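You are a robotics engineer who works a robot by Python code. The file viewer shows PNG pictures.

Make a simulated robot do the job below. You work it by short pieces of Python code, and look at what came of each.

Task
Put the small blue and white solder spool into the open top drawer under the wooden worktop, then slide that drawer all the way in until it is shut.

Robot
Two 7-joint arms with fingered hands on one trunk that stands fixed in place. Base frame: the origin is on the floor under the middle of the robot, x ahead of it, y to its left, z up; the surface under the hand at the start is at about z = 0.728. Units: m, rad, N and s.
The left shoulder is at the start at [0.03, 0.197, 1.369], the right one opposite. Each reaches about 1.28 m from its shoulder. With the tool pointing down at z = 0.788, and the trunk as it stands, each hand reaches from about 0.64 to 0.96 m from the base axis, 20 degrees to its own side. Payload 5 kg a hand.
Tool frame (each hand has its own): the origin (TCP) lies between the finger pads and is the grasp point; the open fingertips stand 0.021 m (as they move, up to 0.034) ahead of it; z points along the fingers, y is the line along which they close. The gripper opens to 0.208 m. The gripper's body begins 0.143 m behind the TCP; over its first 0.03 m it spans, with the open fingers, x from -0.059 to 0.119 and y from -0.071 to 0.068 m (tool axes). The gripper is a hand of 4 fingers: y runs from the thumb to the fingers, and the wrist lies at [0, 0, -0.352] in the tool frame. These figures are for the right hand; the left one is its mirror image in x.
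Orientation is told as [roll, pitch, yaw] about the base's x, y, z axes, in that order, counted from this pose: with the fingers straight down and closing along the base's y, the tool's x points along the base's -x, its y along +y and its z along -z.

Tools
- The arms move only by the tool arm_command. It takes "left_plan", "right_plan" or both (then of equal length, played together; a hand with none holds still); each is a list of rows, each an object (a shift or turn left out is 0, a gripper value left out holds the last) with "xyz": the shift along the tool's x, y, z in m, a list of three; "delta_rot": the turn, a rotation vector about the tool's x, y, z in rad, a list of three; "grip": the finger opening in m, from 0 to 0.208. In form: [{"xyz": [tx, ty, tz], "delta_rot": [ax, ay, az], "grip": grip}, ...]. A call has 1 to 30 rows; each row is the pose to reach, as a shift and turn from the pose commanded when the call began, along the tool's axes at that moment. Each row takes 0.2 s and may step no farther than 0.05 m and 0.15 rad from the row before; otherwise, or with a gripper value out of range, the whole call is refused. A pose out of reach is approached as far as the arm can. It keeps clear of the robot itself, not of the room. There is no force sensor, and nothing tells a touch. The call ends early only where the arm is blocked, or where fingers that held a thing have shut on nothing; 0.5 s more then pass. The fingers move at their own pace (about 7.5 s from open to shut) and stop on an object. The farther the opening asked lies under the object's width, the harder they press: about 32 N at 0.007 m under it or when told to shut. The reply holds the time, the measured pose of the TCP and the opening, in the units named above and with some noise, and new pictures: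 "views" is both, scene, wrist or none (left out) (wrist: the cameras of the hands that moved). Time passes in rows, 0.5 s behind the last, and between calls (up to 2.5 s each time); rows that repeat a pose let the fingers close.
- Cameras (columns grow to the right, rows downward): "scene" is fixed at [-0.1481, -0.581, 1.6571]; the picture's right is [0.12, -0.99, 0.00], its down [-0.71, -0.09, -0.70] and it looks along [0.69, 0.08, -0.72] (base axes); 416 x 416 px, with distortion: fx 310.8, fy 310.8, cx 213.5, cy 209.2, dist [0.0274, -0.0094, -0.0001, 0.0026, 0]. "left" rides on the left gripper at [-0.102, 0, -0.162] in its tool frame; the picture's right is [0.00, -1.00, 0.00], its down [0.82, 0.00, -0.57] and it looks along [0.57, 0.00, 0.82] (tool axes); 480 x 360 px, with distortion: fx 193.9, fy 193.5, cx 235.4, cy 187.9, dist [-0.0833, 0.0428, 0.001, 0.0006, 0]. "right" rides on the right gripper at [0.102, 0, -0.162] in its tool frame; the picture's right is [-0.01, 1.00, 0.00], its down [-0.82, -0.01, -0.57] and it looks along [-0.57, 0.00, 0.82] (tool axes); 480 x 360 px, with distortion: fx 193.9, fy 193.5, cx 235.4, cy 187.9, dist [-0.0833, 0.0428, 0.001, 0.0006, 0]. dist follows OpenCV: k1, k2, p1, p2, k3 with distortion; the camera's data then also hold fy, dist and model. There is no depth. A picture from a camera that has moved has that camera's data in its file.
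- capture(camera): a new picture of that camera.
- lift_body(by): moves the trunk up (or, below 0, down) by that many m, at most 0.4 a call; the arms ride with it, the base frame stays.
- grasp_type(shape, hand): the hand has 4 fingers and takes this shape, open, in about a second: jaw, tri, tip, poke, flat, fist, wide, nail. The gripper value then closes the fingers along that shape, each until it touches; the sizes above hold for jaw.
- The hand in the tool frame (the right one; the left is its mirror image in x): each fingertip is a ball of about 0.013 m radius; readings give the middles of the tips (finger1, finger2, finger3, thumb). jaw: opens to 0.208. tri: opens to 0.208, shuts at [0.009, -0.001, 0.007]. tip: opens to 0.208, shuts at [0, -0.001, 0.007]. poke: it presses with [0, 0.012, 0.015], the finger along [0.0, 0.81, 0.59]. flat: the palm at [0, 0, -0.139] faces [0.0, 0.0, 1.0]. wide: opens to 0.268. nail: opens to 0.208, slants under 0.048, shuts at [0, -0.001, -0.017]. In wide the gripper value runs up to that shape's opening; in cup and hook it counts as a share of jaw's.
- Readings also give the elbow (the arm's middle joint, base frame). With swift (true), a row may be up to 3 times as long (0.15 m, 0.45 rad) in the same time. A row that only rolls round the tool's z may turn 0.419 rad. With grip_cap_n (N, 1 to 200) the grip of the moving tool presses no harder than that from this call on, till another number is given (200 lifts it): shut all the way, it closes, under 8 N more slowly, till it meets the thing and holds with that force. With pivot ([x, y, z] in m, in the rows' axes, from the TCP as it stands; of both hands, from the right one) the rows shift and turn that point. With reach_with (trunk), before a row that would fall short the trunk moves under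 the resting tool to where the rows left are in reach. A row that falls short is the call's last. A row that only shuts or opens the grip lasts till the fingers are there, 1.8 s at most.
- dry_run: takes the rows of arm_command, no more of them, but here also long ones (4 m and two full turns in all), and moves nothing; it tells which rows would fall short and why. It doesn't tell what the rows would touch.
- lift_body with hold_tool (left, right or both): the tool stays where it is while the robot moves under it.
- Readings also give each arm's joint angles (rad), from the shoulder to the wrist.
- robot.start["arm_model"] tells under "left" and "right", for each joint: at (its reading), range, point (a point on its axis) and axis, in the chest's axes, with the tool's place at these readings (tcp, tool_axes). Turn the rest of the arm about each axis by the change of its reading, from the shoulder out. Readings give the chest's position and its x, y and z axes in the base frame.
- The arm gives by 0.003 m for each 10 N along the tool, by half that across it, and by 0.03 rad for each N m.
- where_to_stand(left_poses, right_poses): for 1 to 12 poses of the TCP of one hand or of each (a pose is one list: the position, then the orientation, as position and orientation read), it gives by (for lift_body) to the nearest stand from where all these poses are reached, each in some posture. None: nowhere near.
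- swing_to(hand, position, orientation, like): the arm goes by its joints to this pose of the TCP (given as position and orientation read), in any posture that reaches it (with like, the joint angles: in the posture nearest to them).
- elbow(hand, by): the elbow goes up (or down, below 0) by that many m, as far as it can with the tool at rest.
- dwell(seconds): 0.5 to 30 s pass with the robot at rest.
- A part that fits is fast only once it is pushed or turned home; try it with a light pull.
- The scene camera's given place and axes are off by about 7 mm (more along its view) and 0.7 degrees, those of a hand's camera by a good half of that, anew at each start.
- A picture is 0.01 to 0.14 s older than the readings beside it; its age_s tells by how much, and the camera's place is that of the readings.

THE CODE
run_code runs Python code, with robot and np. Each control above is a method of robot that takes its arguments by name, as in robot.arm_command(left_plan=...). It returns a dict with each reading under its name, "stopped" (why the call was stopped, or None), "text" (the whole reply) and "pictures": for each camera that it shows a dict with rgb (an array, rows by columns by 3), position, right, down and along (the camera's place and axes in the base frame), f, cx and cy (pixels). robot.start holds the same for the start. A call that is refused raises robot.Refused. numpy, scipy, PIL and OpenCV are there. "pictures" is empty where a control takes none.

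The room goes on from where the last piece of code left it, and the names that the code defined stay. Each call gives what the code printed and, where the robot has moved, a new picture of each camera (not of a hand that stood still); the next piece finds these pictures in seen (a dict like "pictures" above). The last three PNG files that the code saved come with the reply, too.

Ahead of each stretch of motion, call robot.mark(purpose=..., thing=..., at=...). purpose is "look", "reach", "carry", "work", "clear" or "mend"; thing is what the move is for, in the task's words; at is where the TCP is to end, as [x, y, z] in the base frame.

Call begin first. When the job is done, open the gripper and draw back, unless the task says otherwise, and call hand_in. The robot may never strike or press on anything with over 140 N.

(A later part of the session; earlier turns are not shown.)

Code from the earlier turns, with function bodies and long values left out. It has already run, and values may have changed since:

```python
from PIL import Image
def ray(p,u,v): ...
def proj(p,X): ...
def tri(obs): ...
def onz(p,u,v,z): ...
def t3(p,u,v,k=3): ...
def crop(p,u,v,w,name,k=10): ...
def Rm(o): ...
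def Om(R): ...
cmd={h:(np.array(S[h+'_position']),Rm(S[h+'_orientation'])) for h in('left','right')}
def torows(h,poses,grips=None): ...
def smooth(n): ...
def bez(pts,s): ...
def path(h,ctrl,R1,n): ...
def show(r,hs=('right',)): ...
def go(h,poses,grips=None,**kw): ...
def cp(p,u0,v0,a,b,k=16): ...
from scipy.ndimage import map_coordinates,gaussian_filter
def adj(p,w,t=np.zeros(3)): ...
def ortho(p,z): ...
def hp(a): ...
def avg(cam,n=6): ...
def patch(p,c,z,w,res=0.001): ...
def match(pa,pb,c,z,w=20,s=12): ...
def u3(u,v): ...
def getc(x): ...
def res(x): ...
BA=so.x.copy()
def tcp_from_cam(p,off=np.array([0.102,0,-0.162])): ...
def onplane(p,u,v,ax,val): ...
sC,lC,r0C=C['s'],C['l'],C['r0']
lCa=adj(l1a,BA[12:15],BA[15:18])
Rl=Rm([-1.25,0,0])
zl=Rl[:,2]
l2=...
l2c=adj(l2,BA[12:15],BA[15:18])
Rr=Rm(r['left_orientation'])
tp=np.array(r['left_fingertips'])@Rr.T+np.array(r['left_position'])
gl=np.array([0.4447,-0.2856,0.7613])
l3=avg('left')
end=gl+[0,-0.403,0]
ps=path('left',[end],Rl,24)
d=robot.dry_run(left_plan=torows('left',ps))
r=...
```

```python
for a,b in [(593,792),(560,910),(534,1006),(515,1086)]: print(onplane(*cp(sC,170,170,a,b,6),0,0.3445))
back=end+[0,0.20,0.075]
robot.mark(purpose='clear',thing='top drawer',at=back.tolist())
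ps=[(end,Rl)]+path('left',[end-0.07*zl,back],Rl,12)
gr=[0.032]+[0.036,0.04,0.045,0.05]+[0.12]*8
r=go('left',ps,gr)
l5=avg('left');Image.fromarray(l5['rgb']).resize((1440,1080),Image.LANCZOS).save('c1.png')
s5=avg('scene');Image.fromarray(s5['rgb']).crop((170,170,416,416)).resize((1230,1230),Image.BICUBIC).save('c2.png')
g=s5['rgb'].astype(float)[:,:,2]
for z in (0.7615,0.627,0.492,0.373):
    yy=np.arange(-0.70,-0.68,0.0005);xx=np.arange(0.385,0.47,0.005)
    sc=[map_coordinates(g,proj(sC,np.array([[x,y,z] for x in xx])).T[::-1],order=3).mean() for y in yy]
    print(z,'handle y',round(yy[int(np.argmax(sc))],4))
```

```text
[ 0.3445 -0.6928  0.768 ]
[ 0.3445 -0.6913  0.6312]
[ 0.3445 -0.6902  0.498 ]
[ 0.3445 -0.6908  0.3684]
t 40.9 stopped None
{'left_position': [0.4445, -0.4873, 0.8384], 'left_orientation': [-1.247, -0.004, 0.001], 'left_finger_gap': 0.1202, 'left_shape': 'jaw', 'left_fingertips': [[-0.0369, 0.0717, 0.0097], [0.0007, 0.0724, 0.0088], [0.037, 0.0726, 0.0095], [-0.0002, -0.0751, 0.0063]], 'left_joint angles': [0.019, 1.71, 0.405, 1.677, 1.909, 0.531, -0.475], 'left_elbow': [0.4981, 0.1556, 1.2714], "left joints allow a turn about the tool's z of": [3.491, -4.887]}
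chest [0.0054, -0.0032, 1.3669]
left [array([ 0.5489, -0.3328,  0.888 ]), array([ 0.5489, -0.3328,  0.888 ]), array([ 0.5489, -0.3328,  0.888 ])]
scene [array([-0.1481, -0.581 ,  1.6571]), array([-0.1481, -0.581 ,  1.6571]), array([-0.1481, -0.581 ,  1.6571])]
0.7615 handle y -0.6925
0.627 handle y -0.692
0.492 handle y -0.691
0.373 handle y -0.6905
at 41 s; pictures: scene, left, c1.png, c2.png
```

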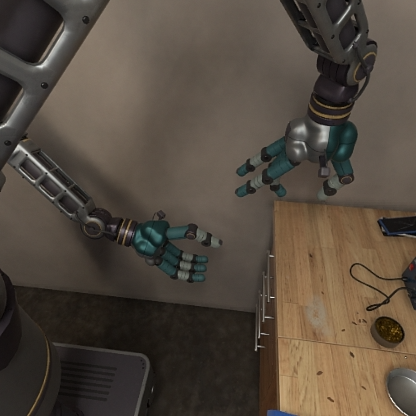

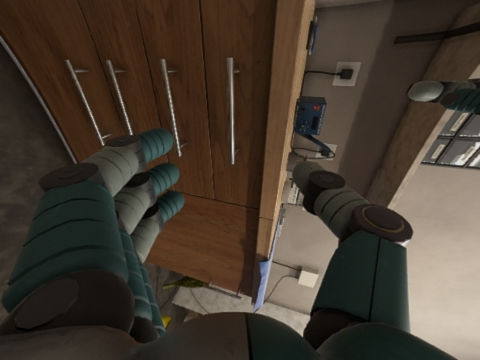

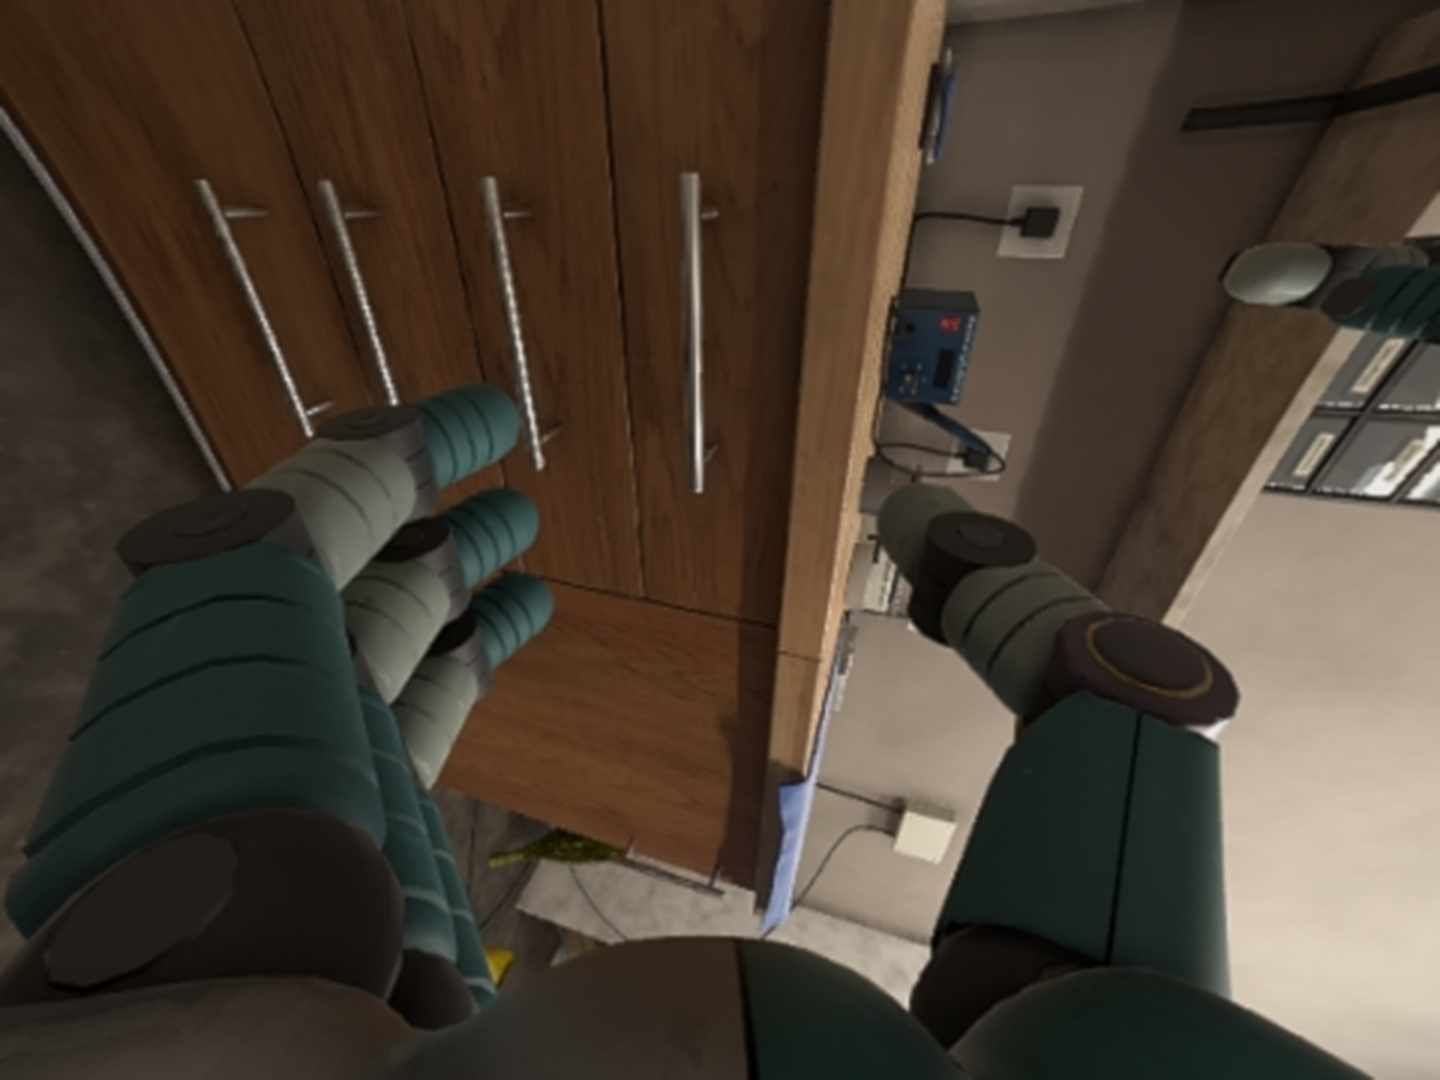

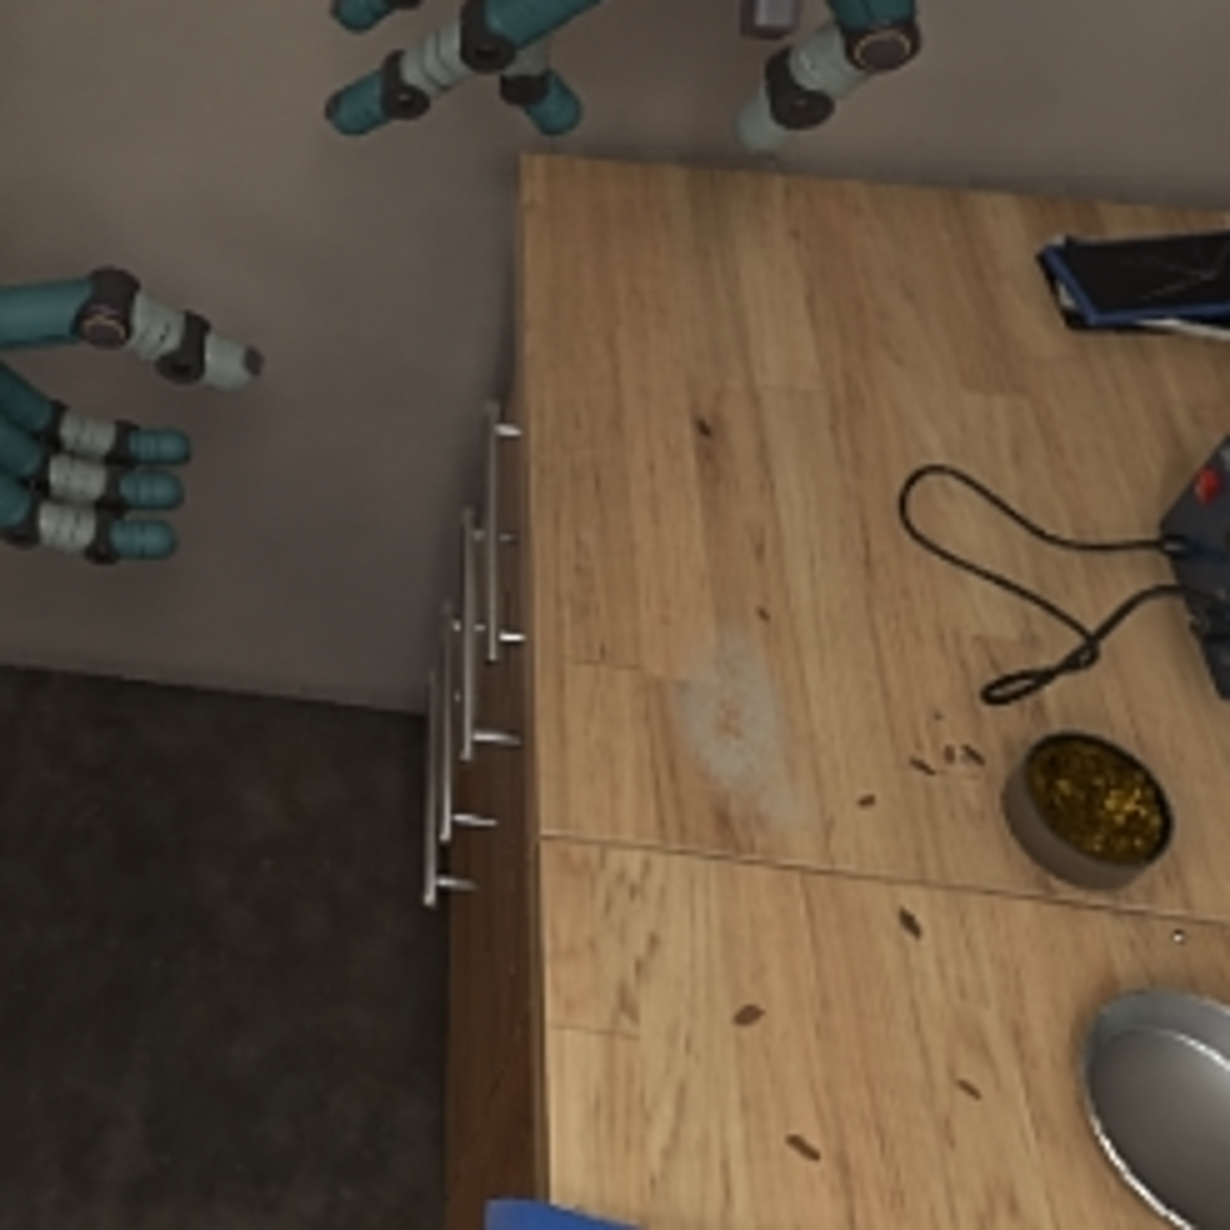

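Request:
hand_in()

```text
Handed in.
```

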